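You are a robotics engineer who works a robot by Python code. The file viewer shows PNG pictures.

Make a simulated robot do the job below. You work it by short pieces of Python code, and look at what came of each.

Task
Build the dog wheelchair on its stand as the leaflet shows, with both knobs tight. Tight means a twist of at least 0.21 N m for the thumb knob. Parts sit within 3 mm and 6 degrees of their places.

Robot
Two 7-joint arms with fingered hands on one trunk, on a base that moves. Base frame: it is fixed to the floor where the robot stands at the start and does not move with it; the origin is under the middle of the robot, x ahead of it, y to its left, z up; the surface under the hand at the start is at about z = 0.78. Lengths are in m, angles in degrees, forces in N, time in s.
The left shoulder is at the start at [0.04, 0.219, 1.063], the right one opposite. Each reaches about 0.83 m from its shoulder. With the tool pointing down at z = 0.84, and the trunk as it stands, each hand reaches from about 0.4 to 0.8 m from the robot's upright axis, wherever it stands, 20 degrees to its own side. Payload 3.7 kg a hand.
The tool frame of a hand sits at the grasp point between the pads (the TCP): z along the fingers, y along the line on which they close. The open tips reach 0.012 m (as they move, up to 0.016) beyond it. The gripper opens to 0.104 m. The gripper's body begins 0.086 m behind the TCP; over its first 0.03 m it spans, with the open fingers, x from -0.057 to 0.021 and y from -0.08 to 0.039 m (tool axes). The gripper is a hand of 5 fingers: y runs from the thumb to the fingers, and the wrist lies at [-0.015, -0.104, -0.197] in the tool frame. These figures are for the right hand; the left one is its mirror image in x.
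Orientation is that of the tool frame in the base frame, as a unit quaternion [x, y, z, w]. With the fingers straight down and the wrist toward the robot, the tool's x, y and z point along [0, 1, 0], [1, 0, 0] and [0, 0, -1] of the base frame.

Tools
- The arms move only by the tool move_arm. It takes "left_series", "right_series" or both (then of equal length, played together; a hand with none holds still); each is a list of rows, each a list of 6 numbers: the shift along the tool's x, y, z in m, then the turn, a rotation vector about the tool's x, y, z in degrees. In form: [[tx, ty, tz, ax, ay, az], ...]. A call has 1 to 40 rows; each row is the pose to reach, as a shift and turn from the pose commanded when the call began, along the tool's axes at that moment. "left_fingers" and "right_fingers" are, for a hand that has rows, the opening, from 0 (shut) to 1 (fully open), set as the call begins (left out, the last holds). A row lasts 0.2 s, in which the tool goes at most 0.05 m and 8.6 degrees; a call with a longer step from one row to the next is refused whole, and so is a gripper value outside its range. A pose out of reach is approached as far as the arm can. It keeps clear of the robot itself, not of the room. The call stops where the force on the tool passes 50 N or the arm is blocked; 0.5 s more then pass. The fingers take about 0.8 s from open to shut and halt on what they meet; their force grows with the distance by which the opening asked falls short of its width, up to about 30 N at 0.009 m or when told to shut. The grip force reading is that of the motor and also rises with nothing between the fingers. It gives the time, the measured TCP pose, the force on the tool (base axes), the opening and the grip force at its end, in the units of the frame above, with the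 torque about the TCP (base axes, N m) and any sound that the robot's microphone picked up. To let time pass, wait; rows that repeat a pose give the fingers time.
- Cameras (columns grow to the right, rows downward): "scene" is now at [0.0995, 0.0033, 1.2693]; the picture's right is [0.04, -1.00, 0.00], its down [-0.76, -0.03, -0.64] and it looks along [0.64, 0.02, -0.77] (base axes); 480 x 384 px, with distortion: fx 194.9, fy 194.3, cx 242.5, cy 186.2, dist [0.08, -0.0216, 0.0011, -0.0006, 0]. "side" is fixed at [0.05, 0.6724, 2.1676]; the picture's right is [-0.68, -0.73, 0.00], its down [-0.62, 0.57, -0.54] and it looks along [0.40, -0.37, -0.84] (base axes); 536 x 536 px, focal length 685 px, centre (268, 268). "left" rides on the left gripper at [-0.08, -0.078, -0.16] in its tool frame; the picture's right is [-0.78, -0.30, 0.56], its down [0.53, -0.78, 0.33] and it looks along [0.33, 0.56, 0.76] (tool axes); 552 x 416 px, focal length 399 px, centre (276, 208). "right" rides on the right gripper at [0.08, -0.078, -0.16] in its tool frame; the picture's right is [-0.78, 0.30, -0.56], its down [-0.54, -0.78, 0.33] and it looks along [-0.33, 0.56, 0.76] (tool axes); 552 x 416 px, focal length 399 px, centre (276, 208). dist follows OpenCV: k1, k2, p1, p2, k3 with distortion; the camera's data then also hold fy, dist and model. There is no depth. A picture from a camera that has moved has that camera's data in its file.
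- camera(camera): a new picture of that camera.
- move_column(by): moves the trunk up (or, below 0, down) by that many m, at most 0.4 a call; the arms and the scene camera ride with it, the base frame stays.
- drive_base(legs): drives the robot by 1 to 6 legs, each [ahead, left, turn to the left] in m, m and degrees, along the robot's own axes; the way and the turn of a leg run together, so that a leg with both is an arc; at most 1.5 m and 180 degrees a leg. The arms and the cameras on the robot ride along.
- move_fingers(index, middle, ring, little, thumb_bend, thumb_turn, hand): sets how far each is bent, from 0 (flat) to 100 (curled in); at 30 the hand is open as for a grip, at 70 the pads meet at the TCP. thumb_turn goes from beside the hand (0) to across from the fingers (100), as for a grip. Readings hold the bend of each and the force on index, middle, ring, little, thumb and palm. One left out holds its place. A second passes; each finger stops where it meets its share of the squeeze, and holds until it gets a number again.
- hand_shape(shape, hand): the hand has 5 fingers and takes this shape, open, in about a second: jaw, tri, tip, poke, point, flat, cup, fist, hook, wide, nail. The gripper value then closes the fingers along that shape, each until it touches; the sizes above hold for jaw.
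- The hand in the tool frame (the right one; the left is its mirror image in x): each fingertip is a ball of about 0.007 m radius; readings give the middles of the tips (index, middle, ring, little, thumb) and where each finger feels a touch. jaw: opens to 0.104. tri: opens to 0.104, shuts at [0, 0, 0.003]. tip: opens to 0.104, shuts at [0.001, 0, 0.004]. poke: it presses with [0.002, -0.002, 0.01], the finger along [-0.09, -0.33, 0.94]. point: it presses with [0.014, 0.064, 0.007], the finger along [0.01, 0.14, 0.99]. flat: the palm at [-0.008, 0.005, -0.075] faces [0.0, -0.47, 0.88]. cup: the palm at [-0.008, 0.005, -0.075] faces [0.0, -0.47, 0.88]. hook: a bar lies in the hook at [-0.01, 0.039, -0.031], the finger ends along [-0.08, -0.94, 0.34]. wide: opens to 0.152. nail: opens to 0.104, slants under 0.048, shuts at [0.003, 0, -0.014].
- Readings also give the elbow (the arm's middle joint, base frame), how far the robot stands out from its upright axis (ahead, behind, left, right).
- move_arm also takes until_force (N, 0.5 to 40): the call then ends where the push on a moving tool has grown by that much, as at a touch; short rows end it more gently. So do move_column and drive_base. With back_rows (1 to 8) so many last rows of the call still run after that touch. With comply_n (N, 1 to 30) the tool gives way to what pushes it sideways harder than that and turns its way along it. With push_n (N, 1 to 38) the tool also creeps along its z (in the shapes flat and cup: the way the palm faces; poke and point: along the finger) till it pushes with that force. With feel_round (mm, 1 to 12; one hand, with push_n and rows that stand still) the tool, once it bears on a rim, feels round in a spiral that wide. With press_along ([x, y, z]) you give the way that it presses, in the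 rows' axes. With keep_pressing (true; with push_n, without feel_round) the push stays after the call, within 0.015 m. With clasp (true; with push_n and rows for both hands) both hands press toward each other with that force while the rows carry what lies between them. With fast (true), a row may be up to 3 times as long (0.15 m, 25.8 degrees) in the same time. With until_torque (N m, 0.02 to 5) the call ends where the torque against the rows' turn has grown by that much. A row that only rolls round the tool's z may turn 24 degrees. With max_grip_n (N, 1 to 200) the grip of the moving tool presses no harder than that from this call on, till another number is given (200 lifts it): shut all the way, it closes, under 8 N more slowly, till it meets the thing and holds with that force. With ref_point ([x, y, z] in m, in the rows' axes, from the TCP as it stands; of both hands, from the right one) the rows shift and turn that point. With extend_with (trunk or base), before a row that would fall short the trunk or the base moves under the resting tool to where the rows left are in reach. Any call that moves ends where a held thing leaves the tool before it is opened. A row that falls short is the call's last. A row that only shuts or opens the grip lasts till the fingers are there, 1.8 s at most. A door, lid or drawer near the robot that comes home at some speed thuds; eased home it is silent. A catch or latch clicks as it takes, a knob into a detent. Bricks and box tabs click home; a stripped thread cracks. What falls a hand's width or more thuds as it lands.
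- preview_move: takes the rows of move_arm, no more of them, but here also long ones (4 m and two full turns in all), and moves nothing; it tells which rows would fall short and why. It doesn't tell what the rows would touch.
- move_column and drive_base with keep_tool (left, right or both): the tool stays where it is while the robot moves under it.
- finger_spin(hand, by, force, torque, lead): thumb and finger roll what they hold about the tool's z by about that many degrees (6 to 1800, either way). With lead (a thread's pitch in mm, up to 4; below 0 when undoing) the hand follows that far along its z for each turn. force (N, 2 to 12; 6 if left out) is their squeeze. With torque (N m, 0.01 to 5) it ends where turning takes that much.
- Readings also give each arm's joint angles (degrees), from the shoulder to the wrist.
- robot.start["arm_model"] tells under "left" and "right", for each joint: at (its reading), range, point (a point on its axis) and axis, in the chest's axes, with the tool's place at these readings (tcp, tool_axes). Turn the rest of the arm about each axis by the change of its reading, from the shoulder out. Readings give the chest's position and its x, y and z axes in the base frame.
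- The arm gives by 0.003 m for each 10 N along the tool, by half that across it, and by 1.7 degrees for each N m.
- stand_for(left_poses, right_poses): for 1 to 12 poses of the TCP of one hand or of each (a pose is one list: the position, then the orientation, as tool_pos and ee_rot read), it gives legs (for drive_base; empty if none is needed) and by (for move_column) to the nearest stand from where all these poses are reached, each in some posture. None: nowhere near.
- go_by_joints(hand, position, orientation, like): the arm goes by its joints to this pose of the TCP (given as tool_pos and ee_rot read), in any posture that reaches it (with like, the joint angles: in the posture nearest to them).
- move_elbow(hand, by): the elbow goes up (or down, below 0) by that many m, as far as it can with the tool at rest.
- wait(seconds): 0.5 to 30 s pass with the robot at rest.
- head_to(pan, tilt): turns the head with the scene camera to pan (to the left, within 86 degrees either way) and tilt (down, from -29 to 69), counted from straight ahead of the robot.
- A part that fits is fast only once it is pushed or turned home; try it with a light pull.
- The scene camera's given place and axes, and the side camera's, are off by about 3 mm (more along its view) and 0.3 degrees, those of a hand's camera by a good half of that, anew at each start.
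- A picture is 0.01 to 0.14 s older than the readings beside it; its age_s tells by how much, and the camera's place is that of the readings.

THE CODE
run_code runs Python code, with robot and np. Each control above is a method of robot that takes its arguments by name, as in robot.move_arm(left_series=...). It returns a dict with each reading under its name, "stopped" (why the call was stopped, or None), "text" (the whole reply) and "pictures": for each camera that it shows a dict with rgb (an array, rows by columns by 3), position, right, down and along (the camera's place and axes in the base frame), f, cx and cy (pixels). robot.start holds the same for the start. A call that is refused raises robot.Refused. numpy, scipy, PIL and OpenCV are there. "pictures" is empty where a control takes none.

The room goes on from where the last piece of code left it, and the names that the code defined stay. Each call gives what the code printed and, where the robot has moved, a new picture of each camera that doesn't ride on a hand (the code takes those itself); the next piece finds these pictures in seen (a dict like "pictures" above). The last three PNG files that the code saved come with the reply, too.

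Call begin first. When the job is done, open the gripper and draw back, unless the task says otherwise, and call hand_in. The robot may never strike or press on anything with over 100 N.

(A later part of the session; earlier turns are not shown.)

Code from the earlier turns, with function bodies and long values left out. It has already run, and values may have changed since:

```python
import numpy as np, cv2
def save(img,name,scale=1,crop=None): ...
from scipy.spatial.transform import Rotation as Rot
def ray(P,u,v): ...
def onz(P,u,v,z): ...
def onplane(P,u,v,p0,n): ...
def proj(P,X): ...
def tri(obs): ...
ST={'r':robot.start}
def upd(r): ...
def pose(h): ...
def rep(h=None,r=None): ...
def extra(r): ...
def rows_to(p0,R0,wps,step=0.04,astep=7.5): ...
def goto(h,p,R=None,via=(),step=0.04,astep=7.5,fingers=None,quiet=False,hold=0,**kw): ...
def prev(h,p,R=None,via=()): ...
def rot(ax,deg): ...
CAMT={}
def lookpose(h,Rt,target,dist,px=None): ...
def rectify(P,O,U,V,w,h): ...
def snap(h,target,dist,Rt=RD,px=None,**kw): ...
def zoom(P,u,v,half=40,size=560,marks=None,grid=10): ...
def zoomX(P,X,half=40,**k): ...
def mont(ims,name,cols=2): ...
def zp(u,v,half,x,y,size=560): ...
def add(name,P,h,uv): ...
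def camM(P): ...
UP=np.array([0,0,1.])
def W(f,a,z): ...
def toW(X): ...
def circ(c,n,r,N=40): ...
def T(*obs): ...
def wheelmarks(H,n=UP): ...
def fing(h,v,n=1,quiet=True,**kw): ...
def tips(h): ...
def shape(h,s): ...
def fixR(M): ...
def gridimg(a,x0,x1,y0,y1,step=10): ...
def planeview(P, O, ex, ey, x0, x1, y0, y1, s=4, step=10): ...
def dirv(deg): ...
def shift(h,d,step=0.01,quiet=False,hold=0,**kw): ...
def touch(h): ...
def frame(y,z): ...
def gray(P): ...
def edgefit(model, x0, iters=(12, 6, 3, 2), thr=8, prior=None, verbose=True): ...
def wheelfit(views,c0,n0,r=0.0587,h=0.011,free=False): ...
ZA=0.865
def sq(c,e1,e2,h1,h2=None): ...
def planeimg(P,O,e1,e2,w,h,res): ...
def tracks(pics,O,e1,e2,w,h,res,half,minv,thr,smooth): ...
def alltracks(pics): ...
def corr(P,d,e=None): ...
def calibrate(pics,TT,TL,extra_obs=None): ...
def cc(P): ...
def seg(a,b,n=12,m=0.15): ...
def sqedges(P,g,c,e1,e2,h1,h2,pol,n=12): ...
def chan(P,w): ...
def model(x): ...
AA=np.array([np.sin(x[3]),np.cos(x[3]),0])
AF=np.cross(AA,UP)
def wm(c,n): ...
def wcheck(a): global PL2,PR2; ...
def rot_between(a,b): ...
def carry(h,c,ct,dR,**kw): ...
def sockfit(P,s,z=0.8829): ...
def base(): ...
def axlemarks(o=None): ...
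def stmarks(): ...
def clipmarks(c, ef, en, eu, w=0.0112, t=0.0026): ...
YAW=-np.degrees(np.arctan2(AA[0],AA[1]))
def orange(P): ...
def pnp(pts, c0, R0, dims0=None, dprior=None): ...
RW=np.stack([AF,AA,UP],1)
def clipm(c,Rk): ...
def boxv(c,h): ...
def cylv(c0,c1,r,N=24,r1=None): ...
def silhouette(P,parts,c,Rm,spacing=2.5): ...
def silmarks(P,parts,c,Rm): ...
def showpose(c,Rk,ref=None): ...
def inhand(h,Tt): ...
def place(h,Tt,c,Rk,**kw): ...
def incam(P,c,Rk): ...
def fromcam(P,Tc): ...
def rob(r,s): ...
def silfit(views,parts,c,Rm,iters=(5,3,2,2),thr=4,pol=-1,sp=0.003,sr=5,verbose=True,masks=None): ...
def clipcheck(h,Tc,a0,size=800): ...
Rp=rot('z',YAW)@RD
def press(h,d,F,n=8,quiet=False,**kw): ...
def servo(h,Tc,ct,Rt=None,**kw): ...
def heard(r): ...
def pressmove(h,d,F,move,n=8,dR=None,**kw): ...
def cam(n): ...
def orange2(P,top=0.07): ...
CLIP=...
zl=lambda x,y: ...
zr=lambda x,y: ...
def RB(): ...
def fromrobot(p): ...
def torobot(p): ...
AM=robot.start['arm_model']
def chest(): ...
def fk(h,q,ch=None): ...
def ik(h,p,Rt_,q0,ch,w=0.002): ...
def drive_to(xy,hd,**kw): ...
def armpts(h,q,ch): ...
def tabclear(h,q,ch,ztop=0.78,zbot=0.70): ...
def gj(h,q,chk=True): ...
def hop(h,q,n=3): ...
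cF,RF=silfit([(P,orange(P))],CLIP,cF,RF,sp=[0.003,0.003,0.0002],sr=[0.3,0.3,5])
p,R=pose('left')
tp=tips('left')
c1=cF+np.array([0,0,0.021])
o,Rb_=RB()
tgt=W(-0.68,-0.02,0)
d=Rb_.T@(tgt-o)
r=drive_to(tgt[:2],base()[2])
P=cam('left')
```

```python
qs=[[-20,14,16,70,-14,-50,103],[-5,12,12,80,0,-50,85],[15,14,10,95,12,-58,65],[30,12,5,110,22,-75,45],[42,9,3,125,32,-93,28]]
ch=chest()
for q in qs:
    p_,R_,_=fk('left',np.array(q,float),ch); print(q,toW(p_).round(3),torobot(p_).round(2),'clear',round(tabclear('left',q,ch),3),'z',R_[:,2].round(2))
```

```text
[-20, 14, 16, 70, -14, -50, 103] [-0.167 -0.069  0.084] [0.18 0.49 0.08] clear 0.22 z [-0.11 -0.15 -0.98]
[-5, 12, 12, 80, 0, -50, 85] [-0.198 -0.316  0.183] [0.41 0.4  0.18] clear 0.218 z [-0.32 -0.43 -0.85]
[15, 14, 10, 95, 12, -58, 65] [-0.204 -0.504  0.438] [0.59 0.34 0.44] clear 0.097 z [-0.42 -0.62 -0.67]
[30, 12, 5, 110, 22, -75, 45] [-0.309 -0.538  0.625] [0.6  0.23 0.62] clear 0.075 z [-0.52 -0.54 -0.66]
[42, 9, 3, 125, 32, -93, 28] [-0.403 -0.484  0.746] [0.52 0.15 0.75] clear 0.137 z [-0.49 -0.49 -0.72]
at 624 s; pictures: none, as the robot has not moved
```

```python
for q in qs:
    hop('left',q); print(ST['r']['left_finger_gap'],ST['r']['left_finger forces'])
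    if ST['r']['stopped'] or ST['r']['left_finger_gap']<0.012: break
else:
    r=upd(robot.move_column(by=0.4)); extra(r); print(r['chest position'],r['stands out'],r['left_finger_gap'])
    r=upd(robot.head_to(pan=0,tilt=40))
P=cam('left'); save(P,'a.png',1.5)
```

```text
>> left joints allow a turn about the tool's z of: [120.0, -100.0]
[-20.6, 16.0, 12.9, 69.9, -13.1, -50.2, 106.3] tcp [-0.167 -0.07   0.084] rob [0.18 0.49 0.08] elbow [-0.392  0.112  0.475] clear 0.216 chest z 0.7656
0.0195 [4.5, 0.0, 0.0, 0.0, 4.3, 0.0]
>> left joints allow a turn about the tool's z of: [120.0, -110.0]
[-6.1, 17.5, 5.1, 80.3, 1.7, -50.1, 93.2] tcp [-0.2   -0.316  0.181] rob [0.41 0.39 0.18] elbow [-0.366  0.038  0.463] clear 0.207 chest z 0.7639
0.0195 [4.5, 0.1, 0.0, 0.1, 4.4, 0.0]
>> left joints allow a turn about the tool's z of: [160.0, -160.0]
[14.0, 25.9, -1.7, 95.6, 14.5, -55.6, 79.9] tcp [-0.207 -0.505  0.437] rob [0.59 0.34 0.44] elbow [-0.303 -0.05   0.494] clear 0.1 chest z 0.7635
0.0193 [4.5, 0.0, 0.0, 0.0, 4.3, 0.0]
>> left joints allow a turn about the tool's z of: [40.0, -120.0]
[30.2, 32.6, -11.1, 110.9, 28.9, -65.1, 65.8] tcp [-0.309 -0.537  0.622] rob [0.6  0.23 0.62] elbow [-0.259 -0.103  0.542] clear 0.074 chest z 0.7659
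0.0183 [4.9, 0.1, 0.0, 0.0, 4.8, 0.1]
>> left joints allow a turn about the tool's z of: [220.0, -110.0]
[45.7, 37.2, -16.1, 125.6, 42.6, -75.0, 53.0] tcp [-0.404 -0.484  0.746] rob [0.52 0.15 0.75] elbow [-0.229 -0.141  0.602] clear 0.053 chest z 0.7659
0.0183 [4.8, 0.0, 0.0, 0.0, 4.8, 0.0]
[-0.1197, 0.1012, 1.164] [0.629, 0.343, 0.485, 0.339] 0.018
at 642 s; pictures: scene, side, a.png
```

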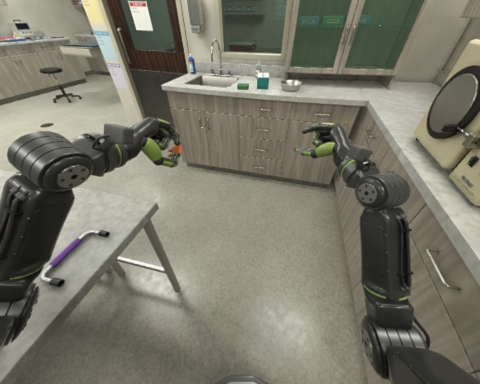

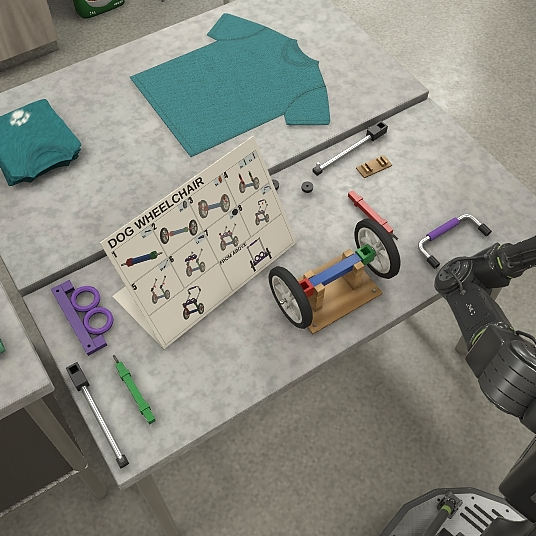

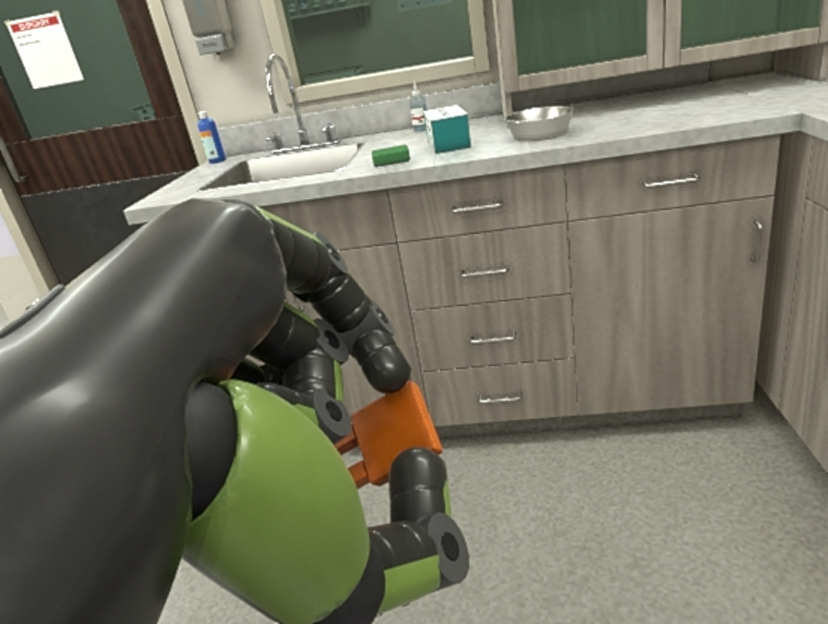

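```python
def intool(h,c,Rk):
    p,R=pose(h); return R.T@(c-p),R.T@Rk
def fromtool(h,Tt):
    p,R=pose(h); return p+R@Tt[0],R@Tt[1]
p,R=pose('left')
Rk_t=frame([0,0,-1],[-1,0,0]); c_t=np.array([-0.010,-0.001,-0.011])
c,Rk=p+R@c_t,R@Rk_t
a=P['rgb'].astype(int)
mask=(a.sum(2)>200)&~((a[...,1]>a[...,2]+30)&(a[...,1]>a[...,0]))
c,Rk=silfit([(P,orange(P))],CLIP,c,Rk,sp=0.002,sr=8,masks=[mask])
ct,Rt_=intool('left',c,Rk); print(ct,np.degrees(Rot.from_matrix(Rt_@Rk_t.T).as_rotvec()))
save(zoomX(P,c-Rk[:,2]*0.014,55,size=800,marks=silmarks(P,CLIP,c,Rk)),'a.png')
r=upd(robot.drive_base(legs=[[0,0,float(YAW-base()[2])]])); extra(r); print(base(),toW(RB()[0]),r['stands out'],r['stopped']); rep()
```

```text
sil n [50] med 0.37
[-0.0076 -0.002  -0.0098] [ 0.4861  4.3338 -1.5599]
[-0.1136, 0.104, -9.7] [-0.6745 -0.0153  0.    ] [0.63, 0.343, 0.485, 0.339] None
left pos [0.4212 0.1624 1.1453] q [0.732, 0.568, -0.047, 0.373] F [0.7, -0.8, 0.0] M [0.0, 0.02, 0.0] gap 0.0184 grip 4.9 ff [5.0, 0.1, 0.1, 0.0, 4.8, 0.1] J [46.3, 37.7, -16.4, 125.7, 43.0, -75.0, 53.5]
right pos [ 0.4407 -0.1543  1.1399] q [0.651, 0.478, 0.59, -0.018] F [-0.1, 0.3, -0.2] M [-0.01, -0.01, -0.01] gap 0.0387 grip 0.1 ff [0.0, 0.0, 0.0, 0.0, 0.0, 0.0] J [30.0, 11.7, 0.3, 115.2, 30.3, -50.4, 44.5]
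at 646 s; pictures: scene, side, a.png
```

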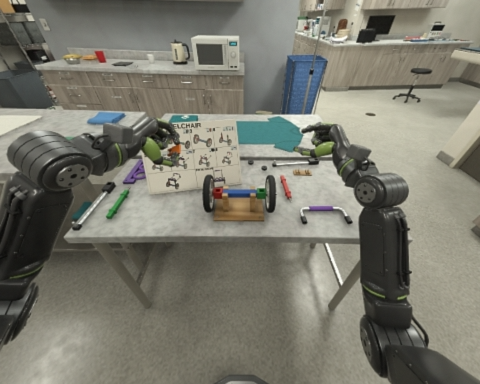

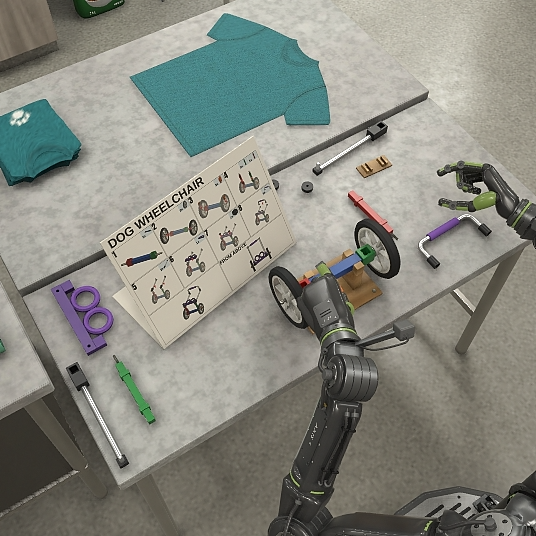

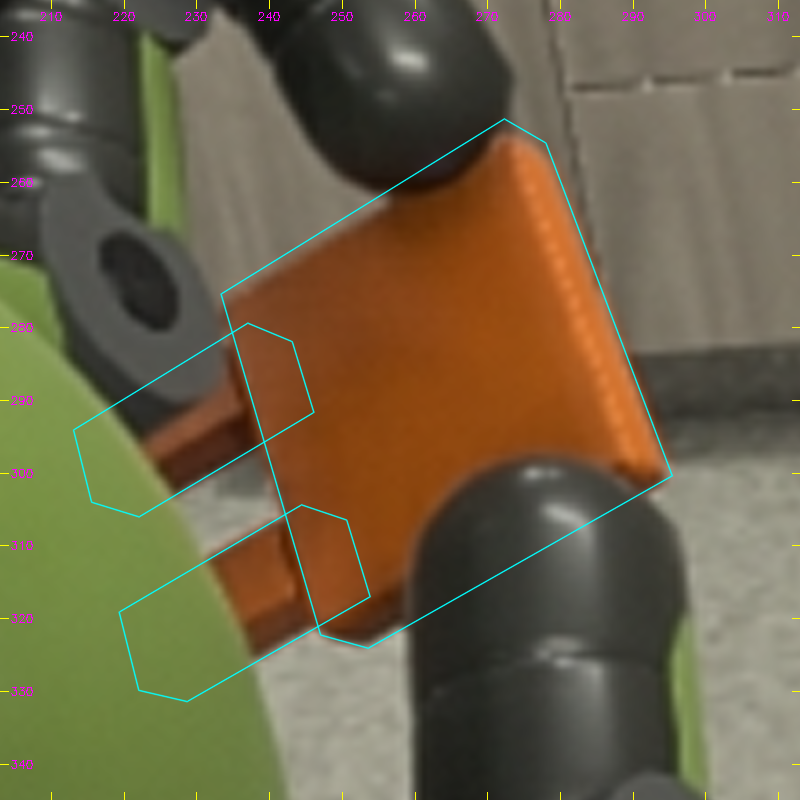

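```python
Rh=frame(AF,-AA); print(Rh)
def chest_at(f,a,z,hd=YAW):
    return (W(f,a,z),rot('z',hd))
ch0=chest(); print(ch0)
ph=W(0,0.124,0.884)
for f,a,z in [(-0.5,0.0,1.06),(-0.5,0.1,1.06),(-0.5,0.2,1.06),(-0.5,0.1,1.16),(-0.5,0.0,1.16),(-0.55,0.1,1.12),(-0.47,0.1,1.12)]:
    ch=chest_at(f,a,z)
    for q0 in ([10,40,-20,90,0,-30,0],[0,60,-40,90,-40,-30,0]):
        try:
            q,e=ik('left',ph,Rh,np.array(q0,float),ch); pts=fk('left',q,ch)[2]
            print((f,a,z),q.round(0),round(e,3),'elbow',toW(pts[3]).round(2),'clear',round(tabclear('left',q,ch),3))
        except Exception as ex_: print(ex_)
print(AM['left']['range'])
```

```text
[[ 0.      0.9843 -0.1764]
 [ 0.     -0.1764 -0.9843]
 [-1.      0.     -0.    ]]
(array([-0.1172,  0.1045,  1.1635]), array([[ 0.9853,  0.171 ,  0.0021],
       [-0.171 ,  0.9853,  0.0004],
       [-0.002 , -0.0007,  1.    ]]))
(-0.5, 0.0, 1.06) [ 12.  17.   4. 101.  91. -57.  29.] 0.001 elbow [-0.38  0.31  0.77] clear 0.014
(-0.5, 0.0, 1.06) [  52.   62.  -78.  101. -148.  -21.  -55.] 0.003 elbow [-0.33  0.49  0.96] clear 0.034
(-0.5, 0.1, 1.06) [ 13.  12. -10. 104.  78. -46.  36.] 0.001 elbow [-0.37  0.38  0.76] clear 0.013
(-0.5, 0.1, 1.06) [  45.   48.  -68.  104. -127.   -5.  -84.] 0.001 elbow [-0.3   0.54  0.91] clear 0.034
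(-0.5, 0.2, 1.06) [ 15.   1. -19. 102.  62. -40.  42.] 0.001 elbow [-0.36  0.42  0.76] clear 0.012
(-0.5, 0.2, 1.06) [  68.   34.  -98.  102.  -61.  -24. -139.] 0.007 elbow [-0.21  0.58  0.95] clear 0.034
(-0.5, 0.1, 1.16) [  8.   2.  -1.  90.  86. -52.  10.] 0.002 elbow [-0.4   0.33  0.85] clear 0.031
(-0.5, 0.1, 1.16) [  42.   42.  -77.   90. -135.  -20.  -81.] 0.001 elbow [-0.29  0.52  0.98] clear 0.034
(-0.5, 0.0, 1.16) [  9.   8.  10.  86.  93. -64.   8.] 0.002 elbow [-0.39  0.27  0.85] clear 0.032
(-0.5, 0.0, 1.16) [  43.   53.  -79.   86. -148.  -32.  -63.] 0.002 elbow [-0.32  0.46  1.01] clear 0.034
(-0.55, 0.1, 1.12) [ 18.   1.  -1.  84.  82. -53.  16.] 0.002 elbow [-0.39  0.33  0.83] clear 0.026
(-0.55, 0.1, 1.12) [  53.   40.  -83.   84. -135.  -20.  -72.] 0.002 elbow [-0.31  0.51  0.97] clear 0.034
(-0.47, 0.1, 1.12) [  4.   9.  -7. 103.  84. -46.  22.] 0.002 elbow [-0.39  0.36  0.81] clear 0.023
(-0.47, 0.1, 1.12) [  36.   47.  -68.  103. -131.  -11.  -87.] 0.001 elbow [-0.29  0.54  0.94] clear 0.034
[[-66.0, 170.0], [-23.0, 147.0], [-147.0, 147.0], [2.0, 144.0], [-164.0, 164.0], [-115.0, 115.0], [-172.0, 172.0]]
at 646 s; pictures: none, as the robot has not moved
```

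```python
Tclip=(ct.copy(),Rt_.copy())
r=drive_to(W(-0.5,0.05,0)[:2],YAW); rep()
r=upd(robot.head_to(pan=5,tilt=45))
p0,R0=pose('left')
rows=rows_to(p0,R0,[(W(-0.02,0.24,1.03),Rh)],0.03,5)
print(len(rows),robot.preview_move(left_series=rows)['text'][:500])
```

```text
base [0.0597, 0.1338, -9.8] [-0.5091  0.0446  0.    ] [0.63, 0.343, 0.485, 0.339] None
left pos [0.6029 0.1945 1.1445] q [0.732, 0.568, -0.047, 0.372] F [-0.3, 0.1, -0.1] M [0.04, -0.01, -0.02] gap 0.0184 grip 5.2 ff [4.8, 0.0, 0.0, 0.0, 4.7, 0.0] J [46.3, 37.7, -16.4, 125.7, 43.0, -75.1, 53.5]
right pos [ 0.6218 -0.1196  1.1407] q [0.65, 0.479, 0.59, -0.018] F [0.0, 0.3, -0.5] M [0.02, 0.0, 0.0] gap 0.0387 grip 0.1 ff [0.0, 0.0, 0.0, 0.0, 0.0, 0.0] J [30.0, 11.8, 0.3, 115.3, 30.3, -50.4, 44.6]
13 every row is in reach
left fingertips at the last pose, as now bent (base frame): [[0.593, 0.25, 1.034], [0.583, 0.296, 1.022], [0.581, 0.303, 1.006], [0.581, 0.309, 0.994], [0.56, 0.258, 1.033]]
at 649 s; pictures: scene, side
```

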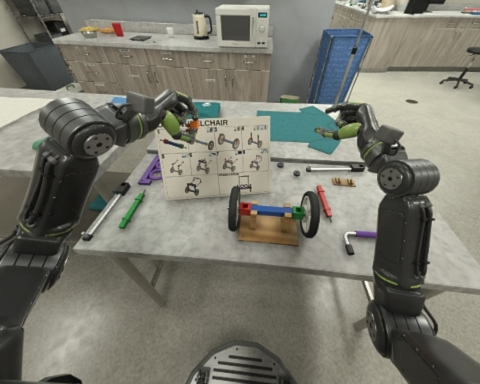

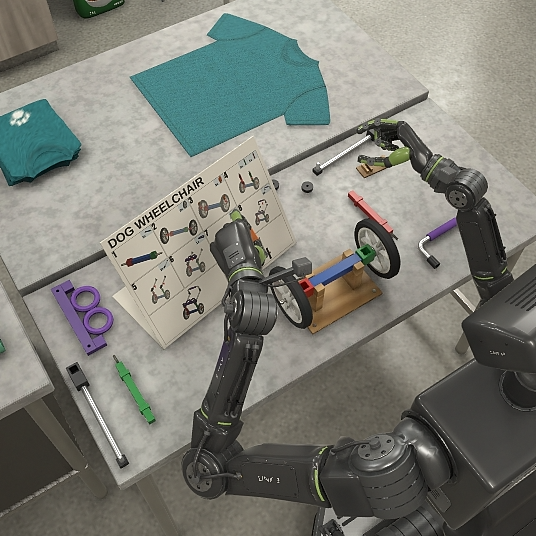

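```python
r=goto('left',W(-0.02,0.22,1.03),Rh,step=0.03,astep=5); print(toW(r['left_elbow']))
r=goto('left',W(0,0.19,0.94),Rh,step=0.02,astep=5,hold=1); print(toW(r['left_elbow']))
P=cam('left'); save(P,'a.png',2); L1=P
```

```text
left pos [0.5721 0.2198 1.0309] q [0.544, 0.452, -0.543, 0.453] F [0.1, 0.0, 0.2] M [-0.01, 0.02, -0.04] gap 0.0186 grip 5.0 ff [3.9, 0.0, 0.0, 0.1, 3.9, 0.0] J [12.3, 27.0, 6.2, 105.2, 98.0, -57.1, 34.5]
>> left joints allow a turn about the tool's z of: [120.0, -160.0]
[-0.3917  0.4133  0.8944]
left pos [0.5836 0.1882 0.9388] q [-0.541, -0.455, 0.541, -0.455] F [0.3, -0.5, 1.3] M [-0.04, -0.01, 0.04] gap 0.0186 grip 4.9 ff [3.8, 0.1, 0.0, 0.0, 3.9, 0.1] J [10.2, 18.7, 2.7, 93.3, 98.8, -55.8, 17.0]
>> left joints allow a turn about the tool's z of: [90.0, -150.0]
[-0.396   0.3702  0.8695]
at 654 s; pictures: scene, side, a.png
```

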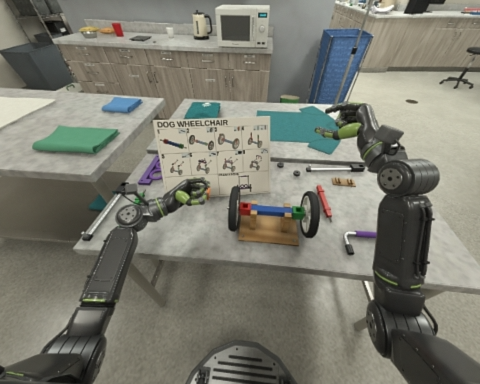

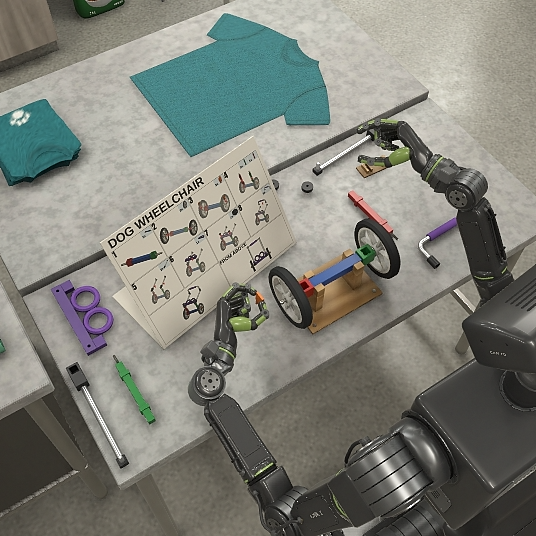

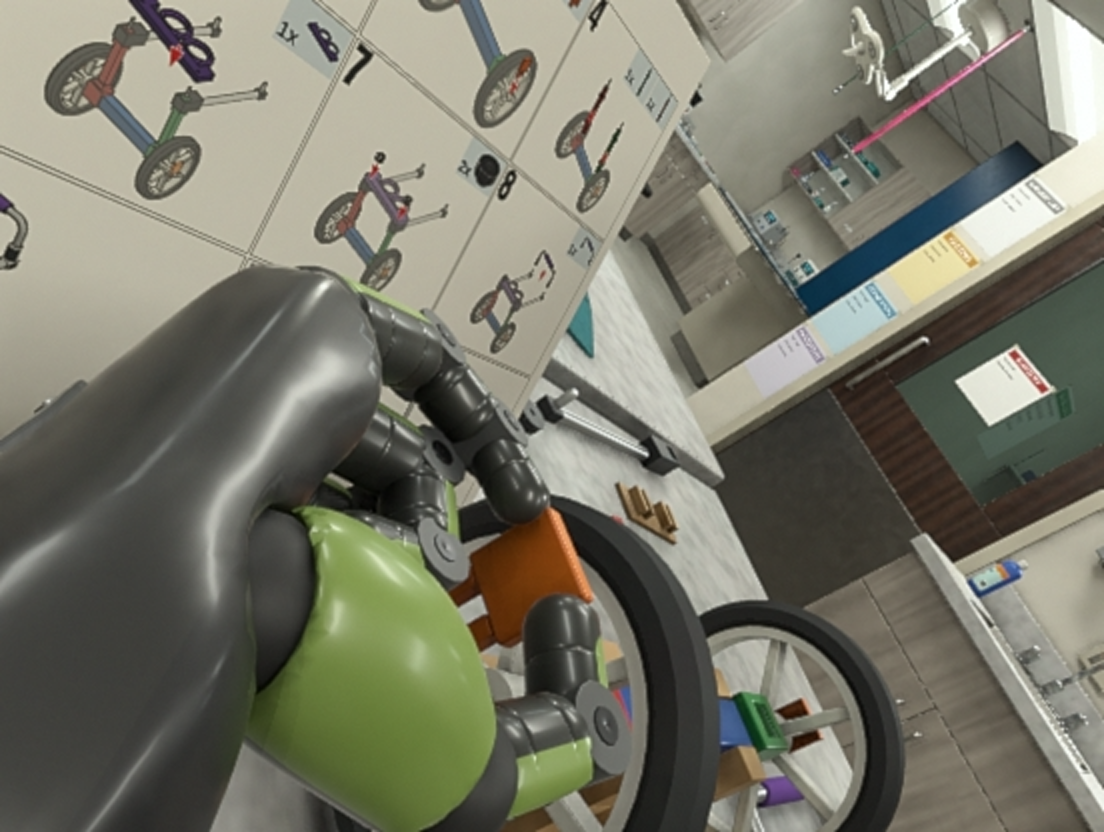

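```python
def tiltR(deg,yaw=0):  # tool z tilted forward (toward +AF) by deg from straight down
    return rot('z',yaw)@rot(AA,-deg)@Rp
Rv=tiltR(30); print(Rv[:,2]@RW)
pv=lookpose('right',Rv,W(0,0.138,0.875),0.28); print(toW(pv),toW(pv+Rv@CAMT['right'][0]))
p0,R0=pose('right')
rows=rows_to(p0,R0,[(pv+UP*0.1,Rv),(pv,Rv)],0.03,6)
print(len(rows),robot.preview_move(right_series=rows)['text'][:500])
q,e=ik('right',pv,Rv,np.array(ST['r']['right_joint angles']),chest()); print(q.round(),e,toW(fk('right',q,chest())[2][3]))
```

```text
[ 0.5   -0.    -0.866]
[-0.0967  0.0704  0.9124] [-0.2443  0.1496  1.0114]
14 every row is in reach
right fingertips at the last pose, as now bent (base frame): [[0.498, 0.081, 0.922], [0.444, 0.082, 0.951], [0.434, 0.067, 0.956], [0.428, 0.056, 0.961], [0.45, 0.09, 0.895]]
[  9.  -2. -54. 125. -45. -85.  41.] 0.002206203401096661 [-0.4044 -0.1455  0.8529]
at 654 s; pictures: scene, side
```

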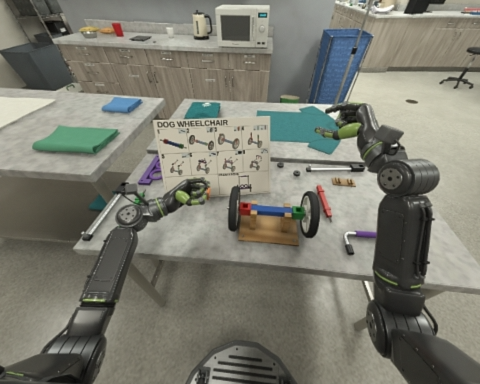

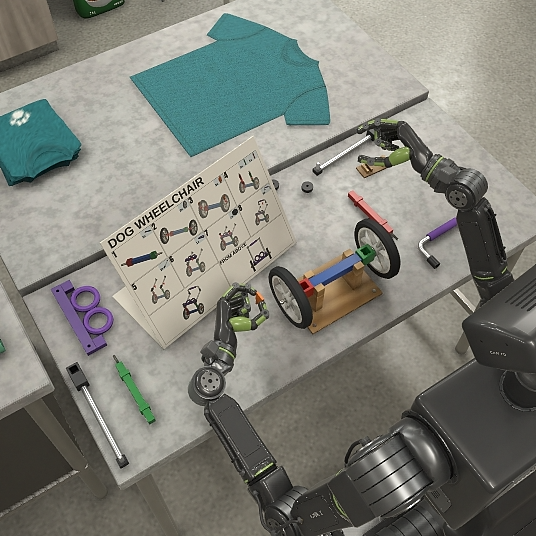

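```python
pv=W(-0.105,0.057,0.915)
r=goto('right',pv,Rv,via=[(pv+UP*0.11,Rv)],step=0.03,astep=6,hold=1); print(toW(r['right_elbow']))
PR=cam('right'); PL=cam('left'); save(PR,'a.png',2)
c,Rk=fromtool('left',Tclip); showpose(c,Rk,frame(AA,UP).T@RW if False else None)
save(zoomX(PR,W(0,0.165,0.895),80,size=800,marks=silmarks(PR,CLIP,c,Rk)),'b.png')
```

```text
right pos [0.4619 0.074  0.9119] q [0.741, 0.619, 0.165, 0.2] F [0.3, -0.2, 0.3] M [-0.02, -0.04, -0.01] gap 0.0387 grip 0.0 ff [0.1, 0.0, 0.1, 0.1, 0.0, 0.1] J [23.4, 9.3, -65.7, 127.9, -36.4, -97.9, 54.8]
>> right joints allow a turn about the tool's z of: [40.0, -310.0]
[-0.3321 -0.2019  0.8779]
pos [-0.0038  0.2001  0.9461] rot [ 4.33  1.57 -0.2 ]
at 658 s; pictures: scene, side, a.png, b.png
```

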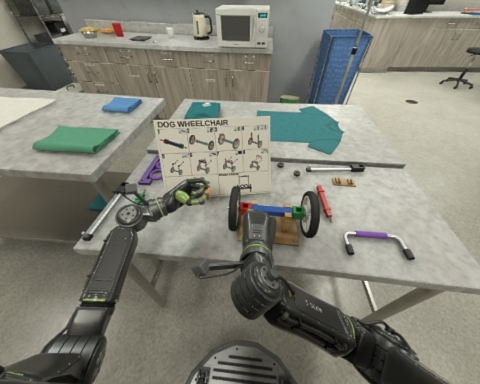

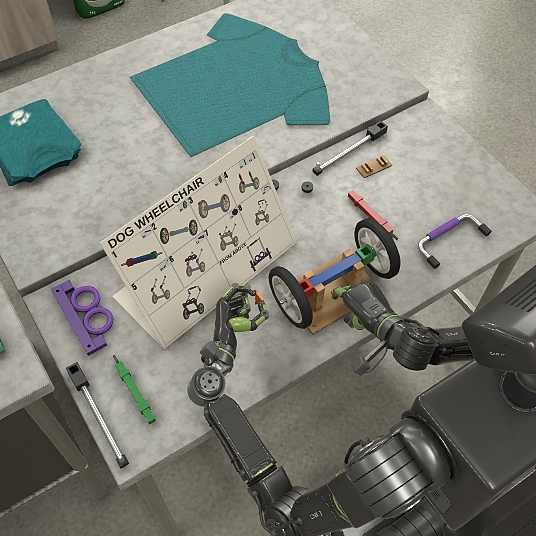

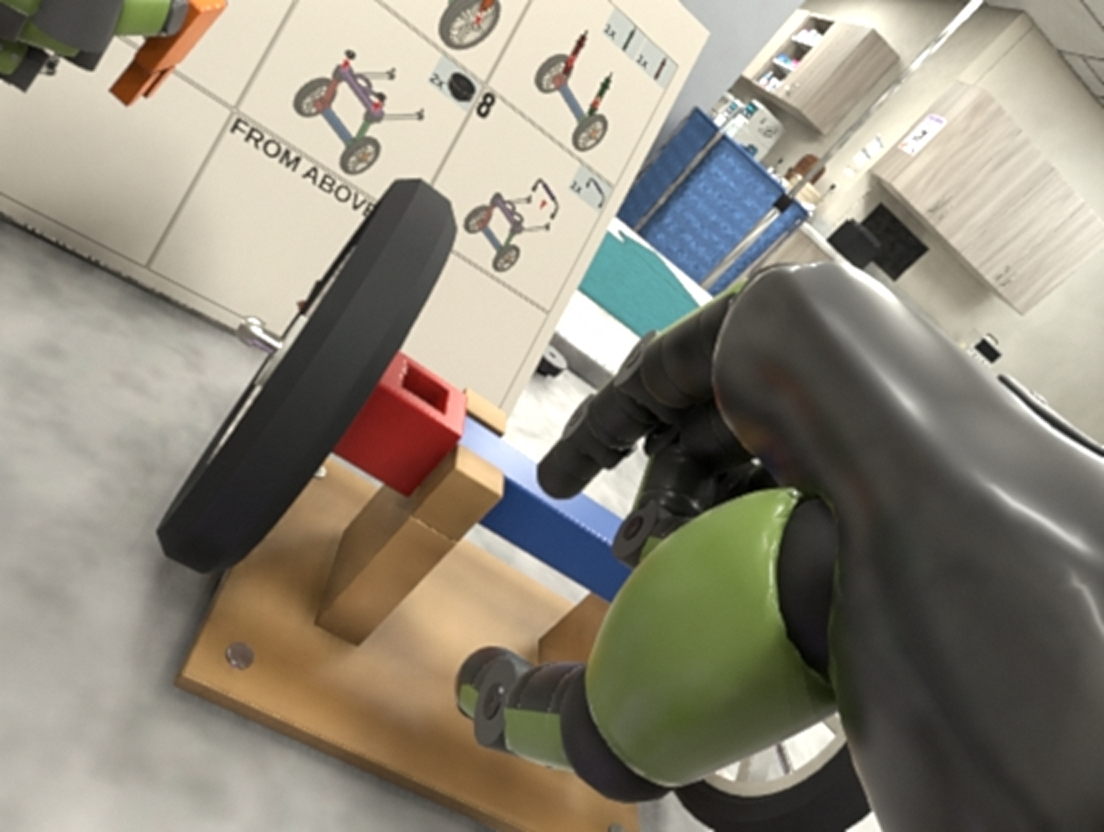

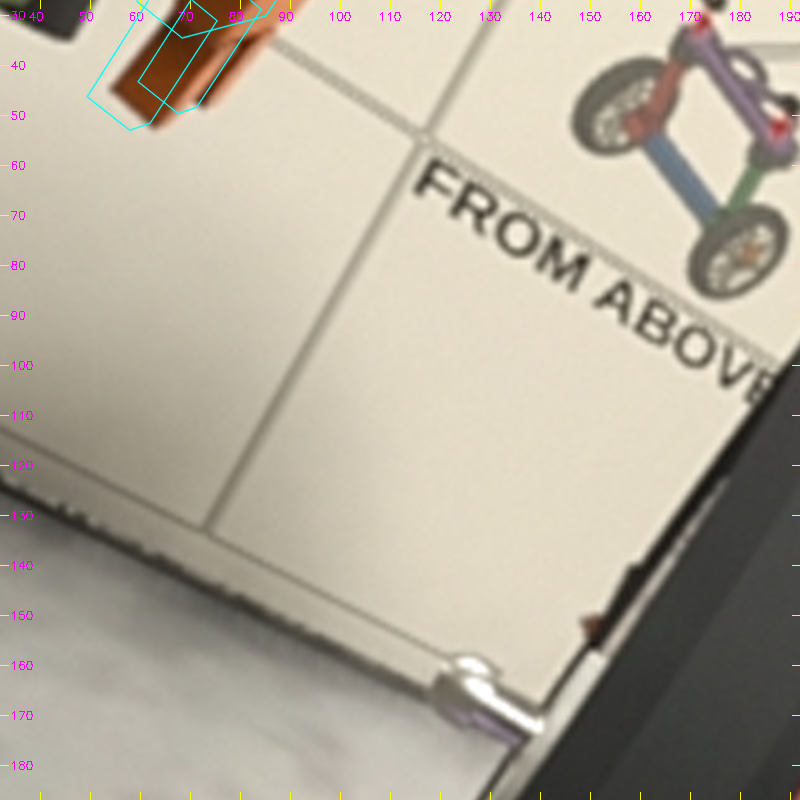

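```python
c,Rk=fromtool('left',Tclip)
r=carry('left',c,W(0,0.150,0.922),np.eye(3),step=0.015,hold=1)
PR=cam('right'); PL=cam('left')
def lmask(P):
    a=P['rgb'].astype(int); return (a.sum(2)>260)&~((a[...,1]>a[...,2]+30)&(a[...,1]>a[...,0]))
c,Rk=fromtool('left',Tclip)
c2,Rk2=silfit([(PR,orange(PR))],CLIP,c+AA*-0.002,Rk,sp=[0.001,0.004,0.002],sr=4,masks=[lmask(PR)])
showpose(c,Rk); showpose(c2,Rk2)
mont([zoomX(PR,W(0,0.142,0.892),55,size=700,marks=silmarks(PR,CLIP,c2,Rk2)),zoomX(PR,W(0,0.142,0.892),55,size=700)],'a.png'); save(PL,'b.png',2)
```

```text
left pos [0.5797 0.1366 0.9175] q [-0.54, -0.454, 0.542, -0.457] F [-0.3, 0.8, -0.1] M [0.01, 0.03, 0.01] gap 0.0183 grip 5.0 ff [4.0, 0.0, 0.1, 0.0, 3.8, 0.0] J [10.3, 13.3, -1.9, 91.6, 94.8, -51.7, 14.4]
>> left joints allow a turn about the tool's z of: [90.0, -160.0]
sil n [30] med 0.14
pos [0.0002 0.1488 0.925 ] rot [ 4.05  1.49 -0.13]
pos [0.0004 0.1456 0.9249] rot [ 9.71  1.95 -1.92]
at 659 s; pictures: scene, side, a.png, b.png
```

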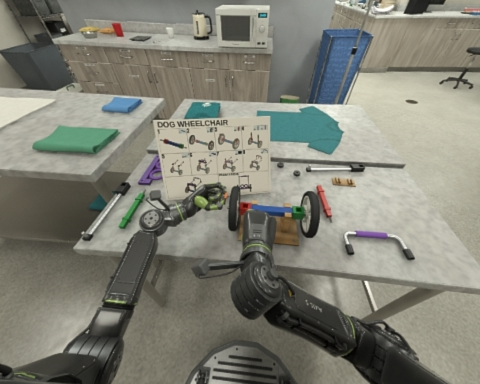

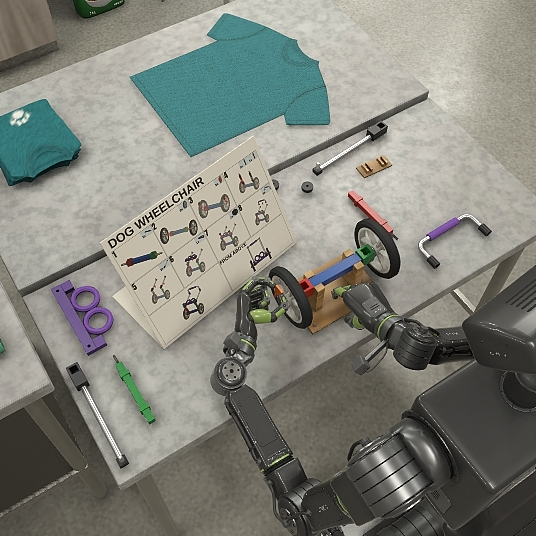

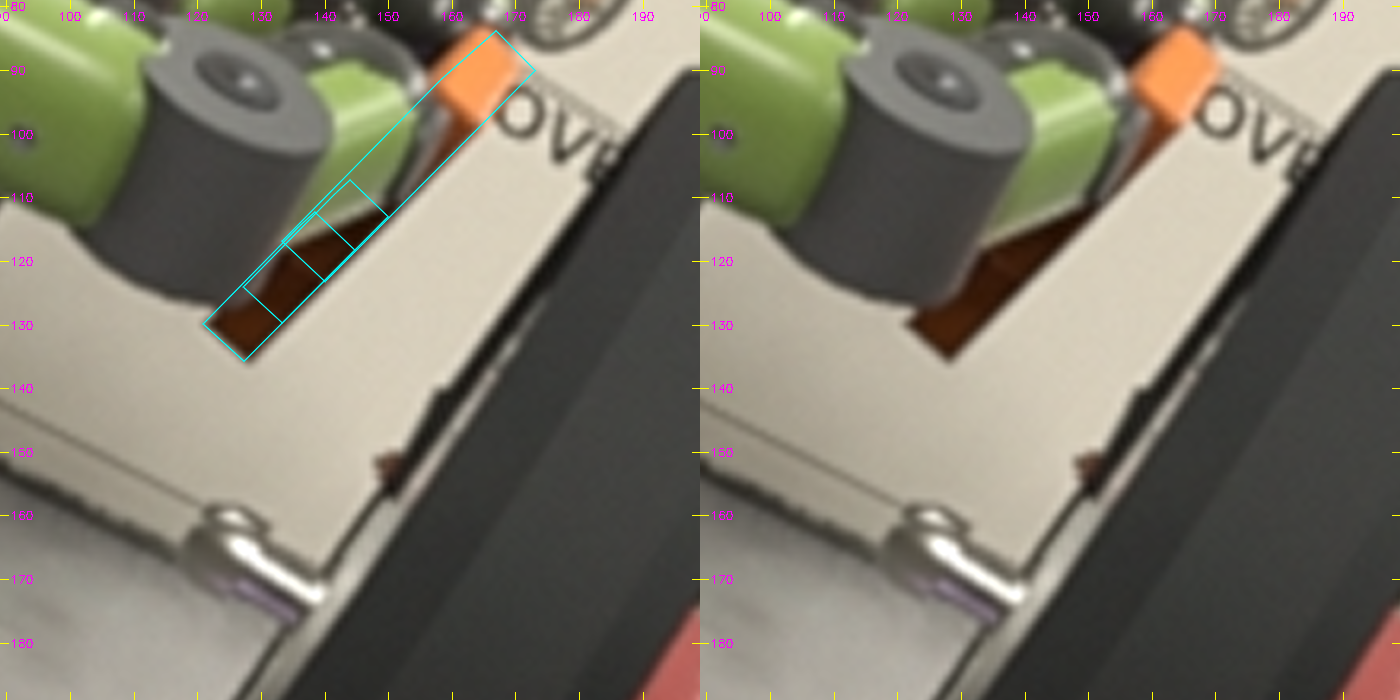

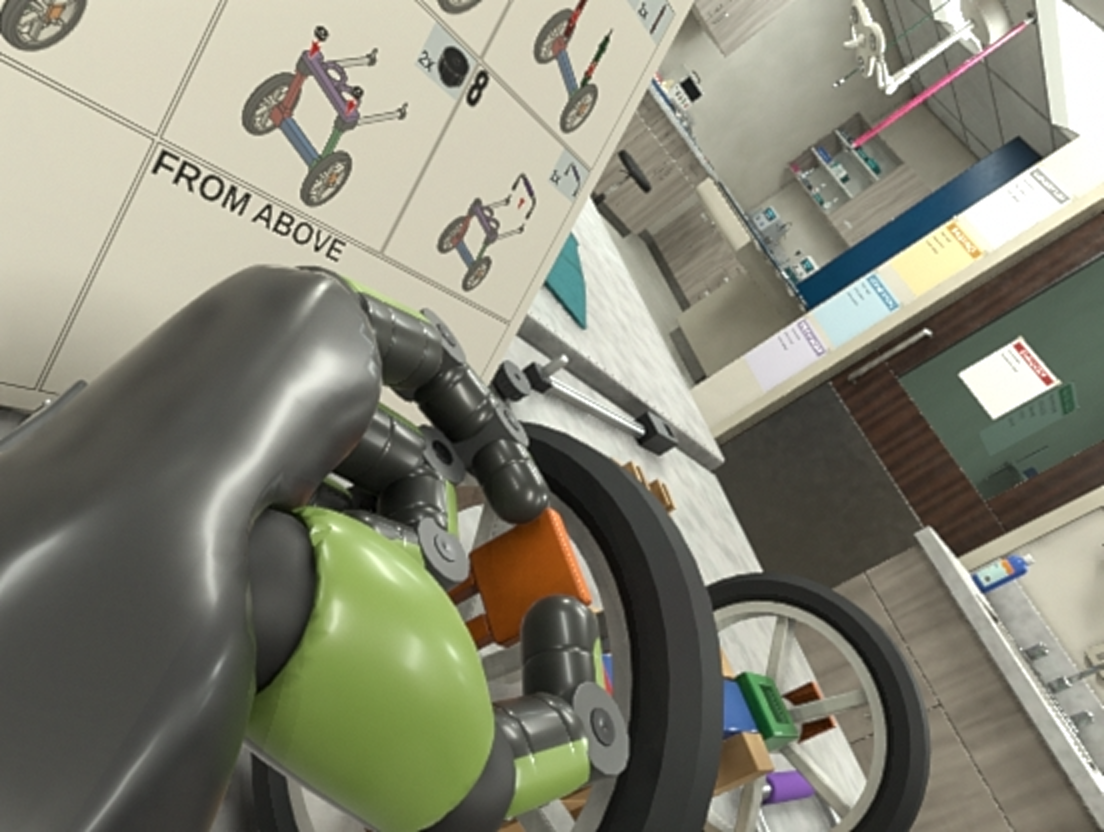

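```python
r=carry('left',c2,c2+AA*0.002,rot(AF,-6),step=0.015,astep=3,hold=1); print(toW(r['left_elbow']))
PR=cam('right'); PL=cam('left')
Rn=rot(AF,-6)@Rk2
cR,RkR=silfit([(PR,orange(PR))],CLIP,c2+AA*0.002,Rn,sp=[0.001,0.004,0.002],sr=4,masks=[lmask(PR)]); showpose(cR,RkR)
cL,RkL=silfit([(PL,orange(PL))],CLIP,cR,RkR,sp=[0.003,0.001,0.003],sr=1.5); showpose(cL,RkL)
cw,n=wheelfit([PL],W(0,0.117,ZA),AA); print('wheel',toW(cw),np.degrees([n@AF,n@UP]).round(1))
mont([zoomX(PR,W(0,0.142,0.892),55,size=700,marks=silmarks(PR,CLIP,cR,RkR)+[circ(W(0,a_,ZA),AA,0.005) for a_ in (0.130,0.137,0.142)]),zoomX(PL,W(0,0.135,0.89),120,size=700,marks=silmarks(PL,CLIP,cL,RkL)+wm(cw,n))],'a.png')
```

```text
left pos [0.58   0.1378 0.9159] q [-0.512, -0.432, 0.569, -0.478] F [0.8, -0.5, -0.4] M [-0.01, 0.0, 0.03] gap 0.0183 grip 4.9 ff [3.9, 0.1, 0.0, 0.1, 3.9, 0.1] J [9.9, 12.8, -2.3, 88.2, 102.9, -51.0, 9.7]
>> left joints allow a turn about the tool's z of: [80.0, -150.0]
[-0.3925  0.3362  0.8634]
sil n [37] med 0.22
pos [0.0004 0.1482 0.9247] rot [4.33 1.85 0.11]
sil n [63] med 0.27
pos [0.0018 0.1483 0.9242] rot [5.3  1.37 0.06]
fit n [37] med res 0.13
wheel [-0.0006  0.1179  0.8655] [0.2 0.3]
at 661 s; pictures: scene, side, a.png
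```

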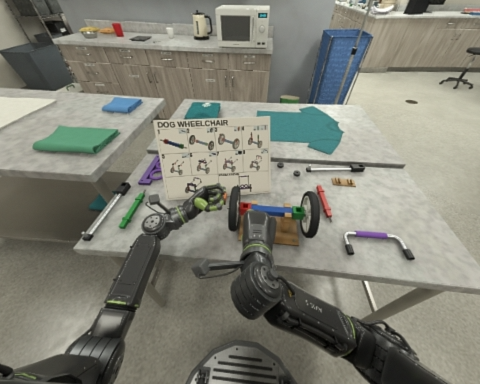

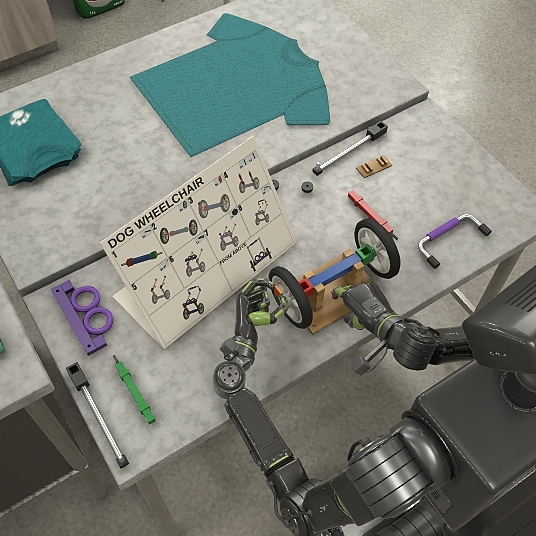

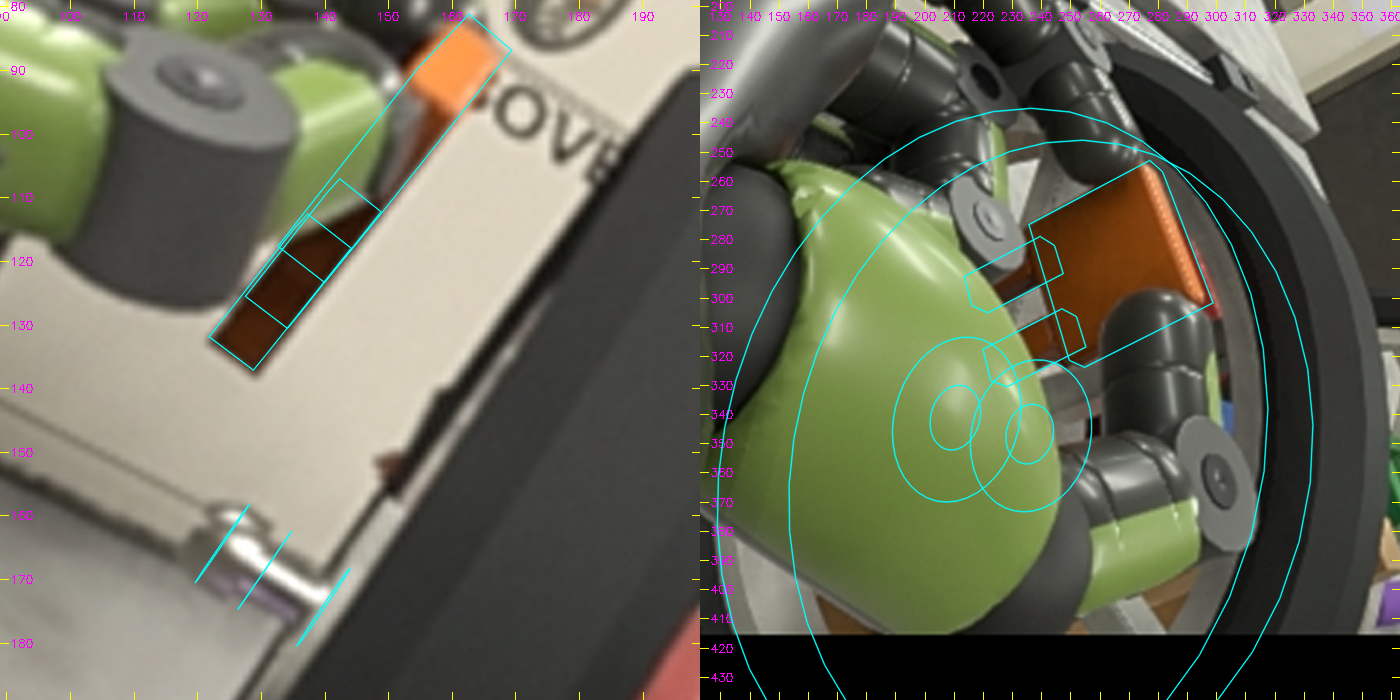

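```python
Rk=RkR; c=W(0.0018,0.1482,0.9244)
tipc=c-Rk[:,2]*0.0357; print(toW(tipc))
dR=rot(AA,-1.5)
r=carry('left',tipc,W(-0.0008,0.1365,0.877),dR,step=0.006,astep=3,hold=1,until_force=3)
Rk=dR@Rk; c=W(-0.0008,0.1365,0.877)+Rk[:,2]*0.0357
def clipviews(c,Rk):
    global PR,PL
    PR=cam('right'); PL=cam('left')
    cR,RkR=silfit([(PR,orange(PR))],CLIP,c,Rk,sp=[0.0005,0.004,0.002],sr=4,masks=[lmask(PR)]); showpose(cR,RkR); print('tips R',toW(cR-RkR[:,2]*0.0357))
    cL,RkL=silfit([(PL,orange(PL))],CLIP,cR,RkR,sp=[0.003,0.001,0.003],sr=1.5); showpose(cL,RkL); print('tips L',toW(cL-RkL[:,2]*0.0357))
    cw,n=wheelfit([PL],W(0,0.118,ZA),AA); print('wheel',toW(cw),np.degrees([n@AF,n@UP]).round(1))
    mont([zoomX(PR,W(0,0.138,0.88),36,size=700),zoomX(PL,W(0,0.135,0.89),120,size=700,marks=silmarks(PL,CLIP,cL,RkL)+wm(cw,n))],'a.png')
    save(zoomX(PR,W(0,0.138,0.88),36,size=700,marks=silmarks(PR,CLIP,cR,RkR)+[circ(W(0,a_,ZA),AA,0.005) for a_ in (0.132,0.139)]),'b.png')
    return cR,RkR,cL,RkL
cR,RkR,cL,RkL=clipviews(c,Rk)
```

```text
[0.0006 0.1509 0.8888]
left pos [0.5753 0.1251 0.9057] q [-0.516, -0.424, 0.565, -0.484] F [-0.2, 0.4, 0.5] M [-0.01, -0.03, 0.01] gap 0.0183 grip 5.2 ff [3.9, 0.1, 0.0, 0.0, 3.9, 0.1] J [9.7, 12.9, -5.4, 86.4, 106.7, -48.4, 4.5]
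>> left joints allow a turn about the tool's z of: [80.0, -150.0]
sil n [5] med 0.16
pos [-0.0009  0.1356  0.9132] rot [ 5.22 -0.14  0.29]
tips R [-0.0008  0.1388  0.8777]
sil n [44] med 0.24
pos [-0.0016  0.135   0.9117] rot [ 5.57 -0.62  0.02]
tips L [-0.0012  0.1384  0.8762]
fit n [43] med res 0.13
wheel [-0.0002  0.1176  0.8671] [-1.3  0.2]
at 662 s; pictures: scene, side, a.png, b.png
```

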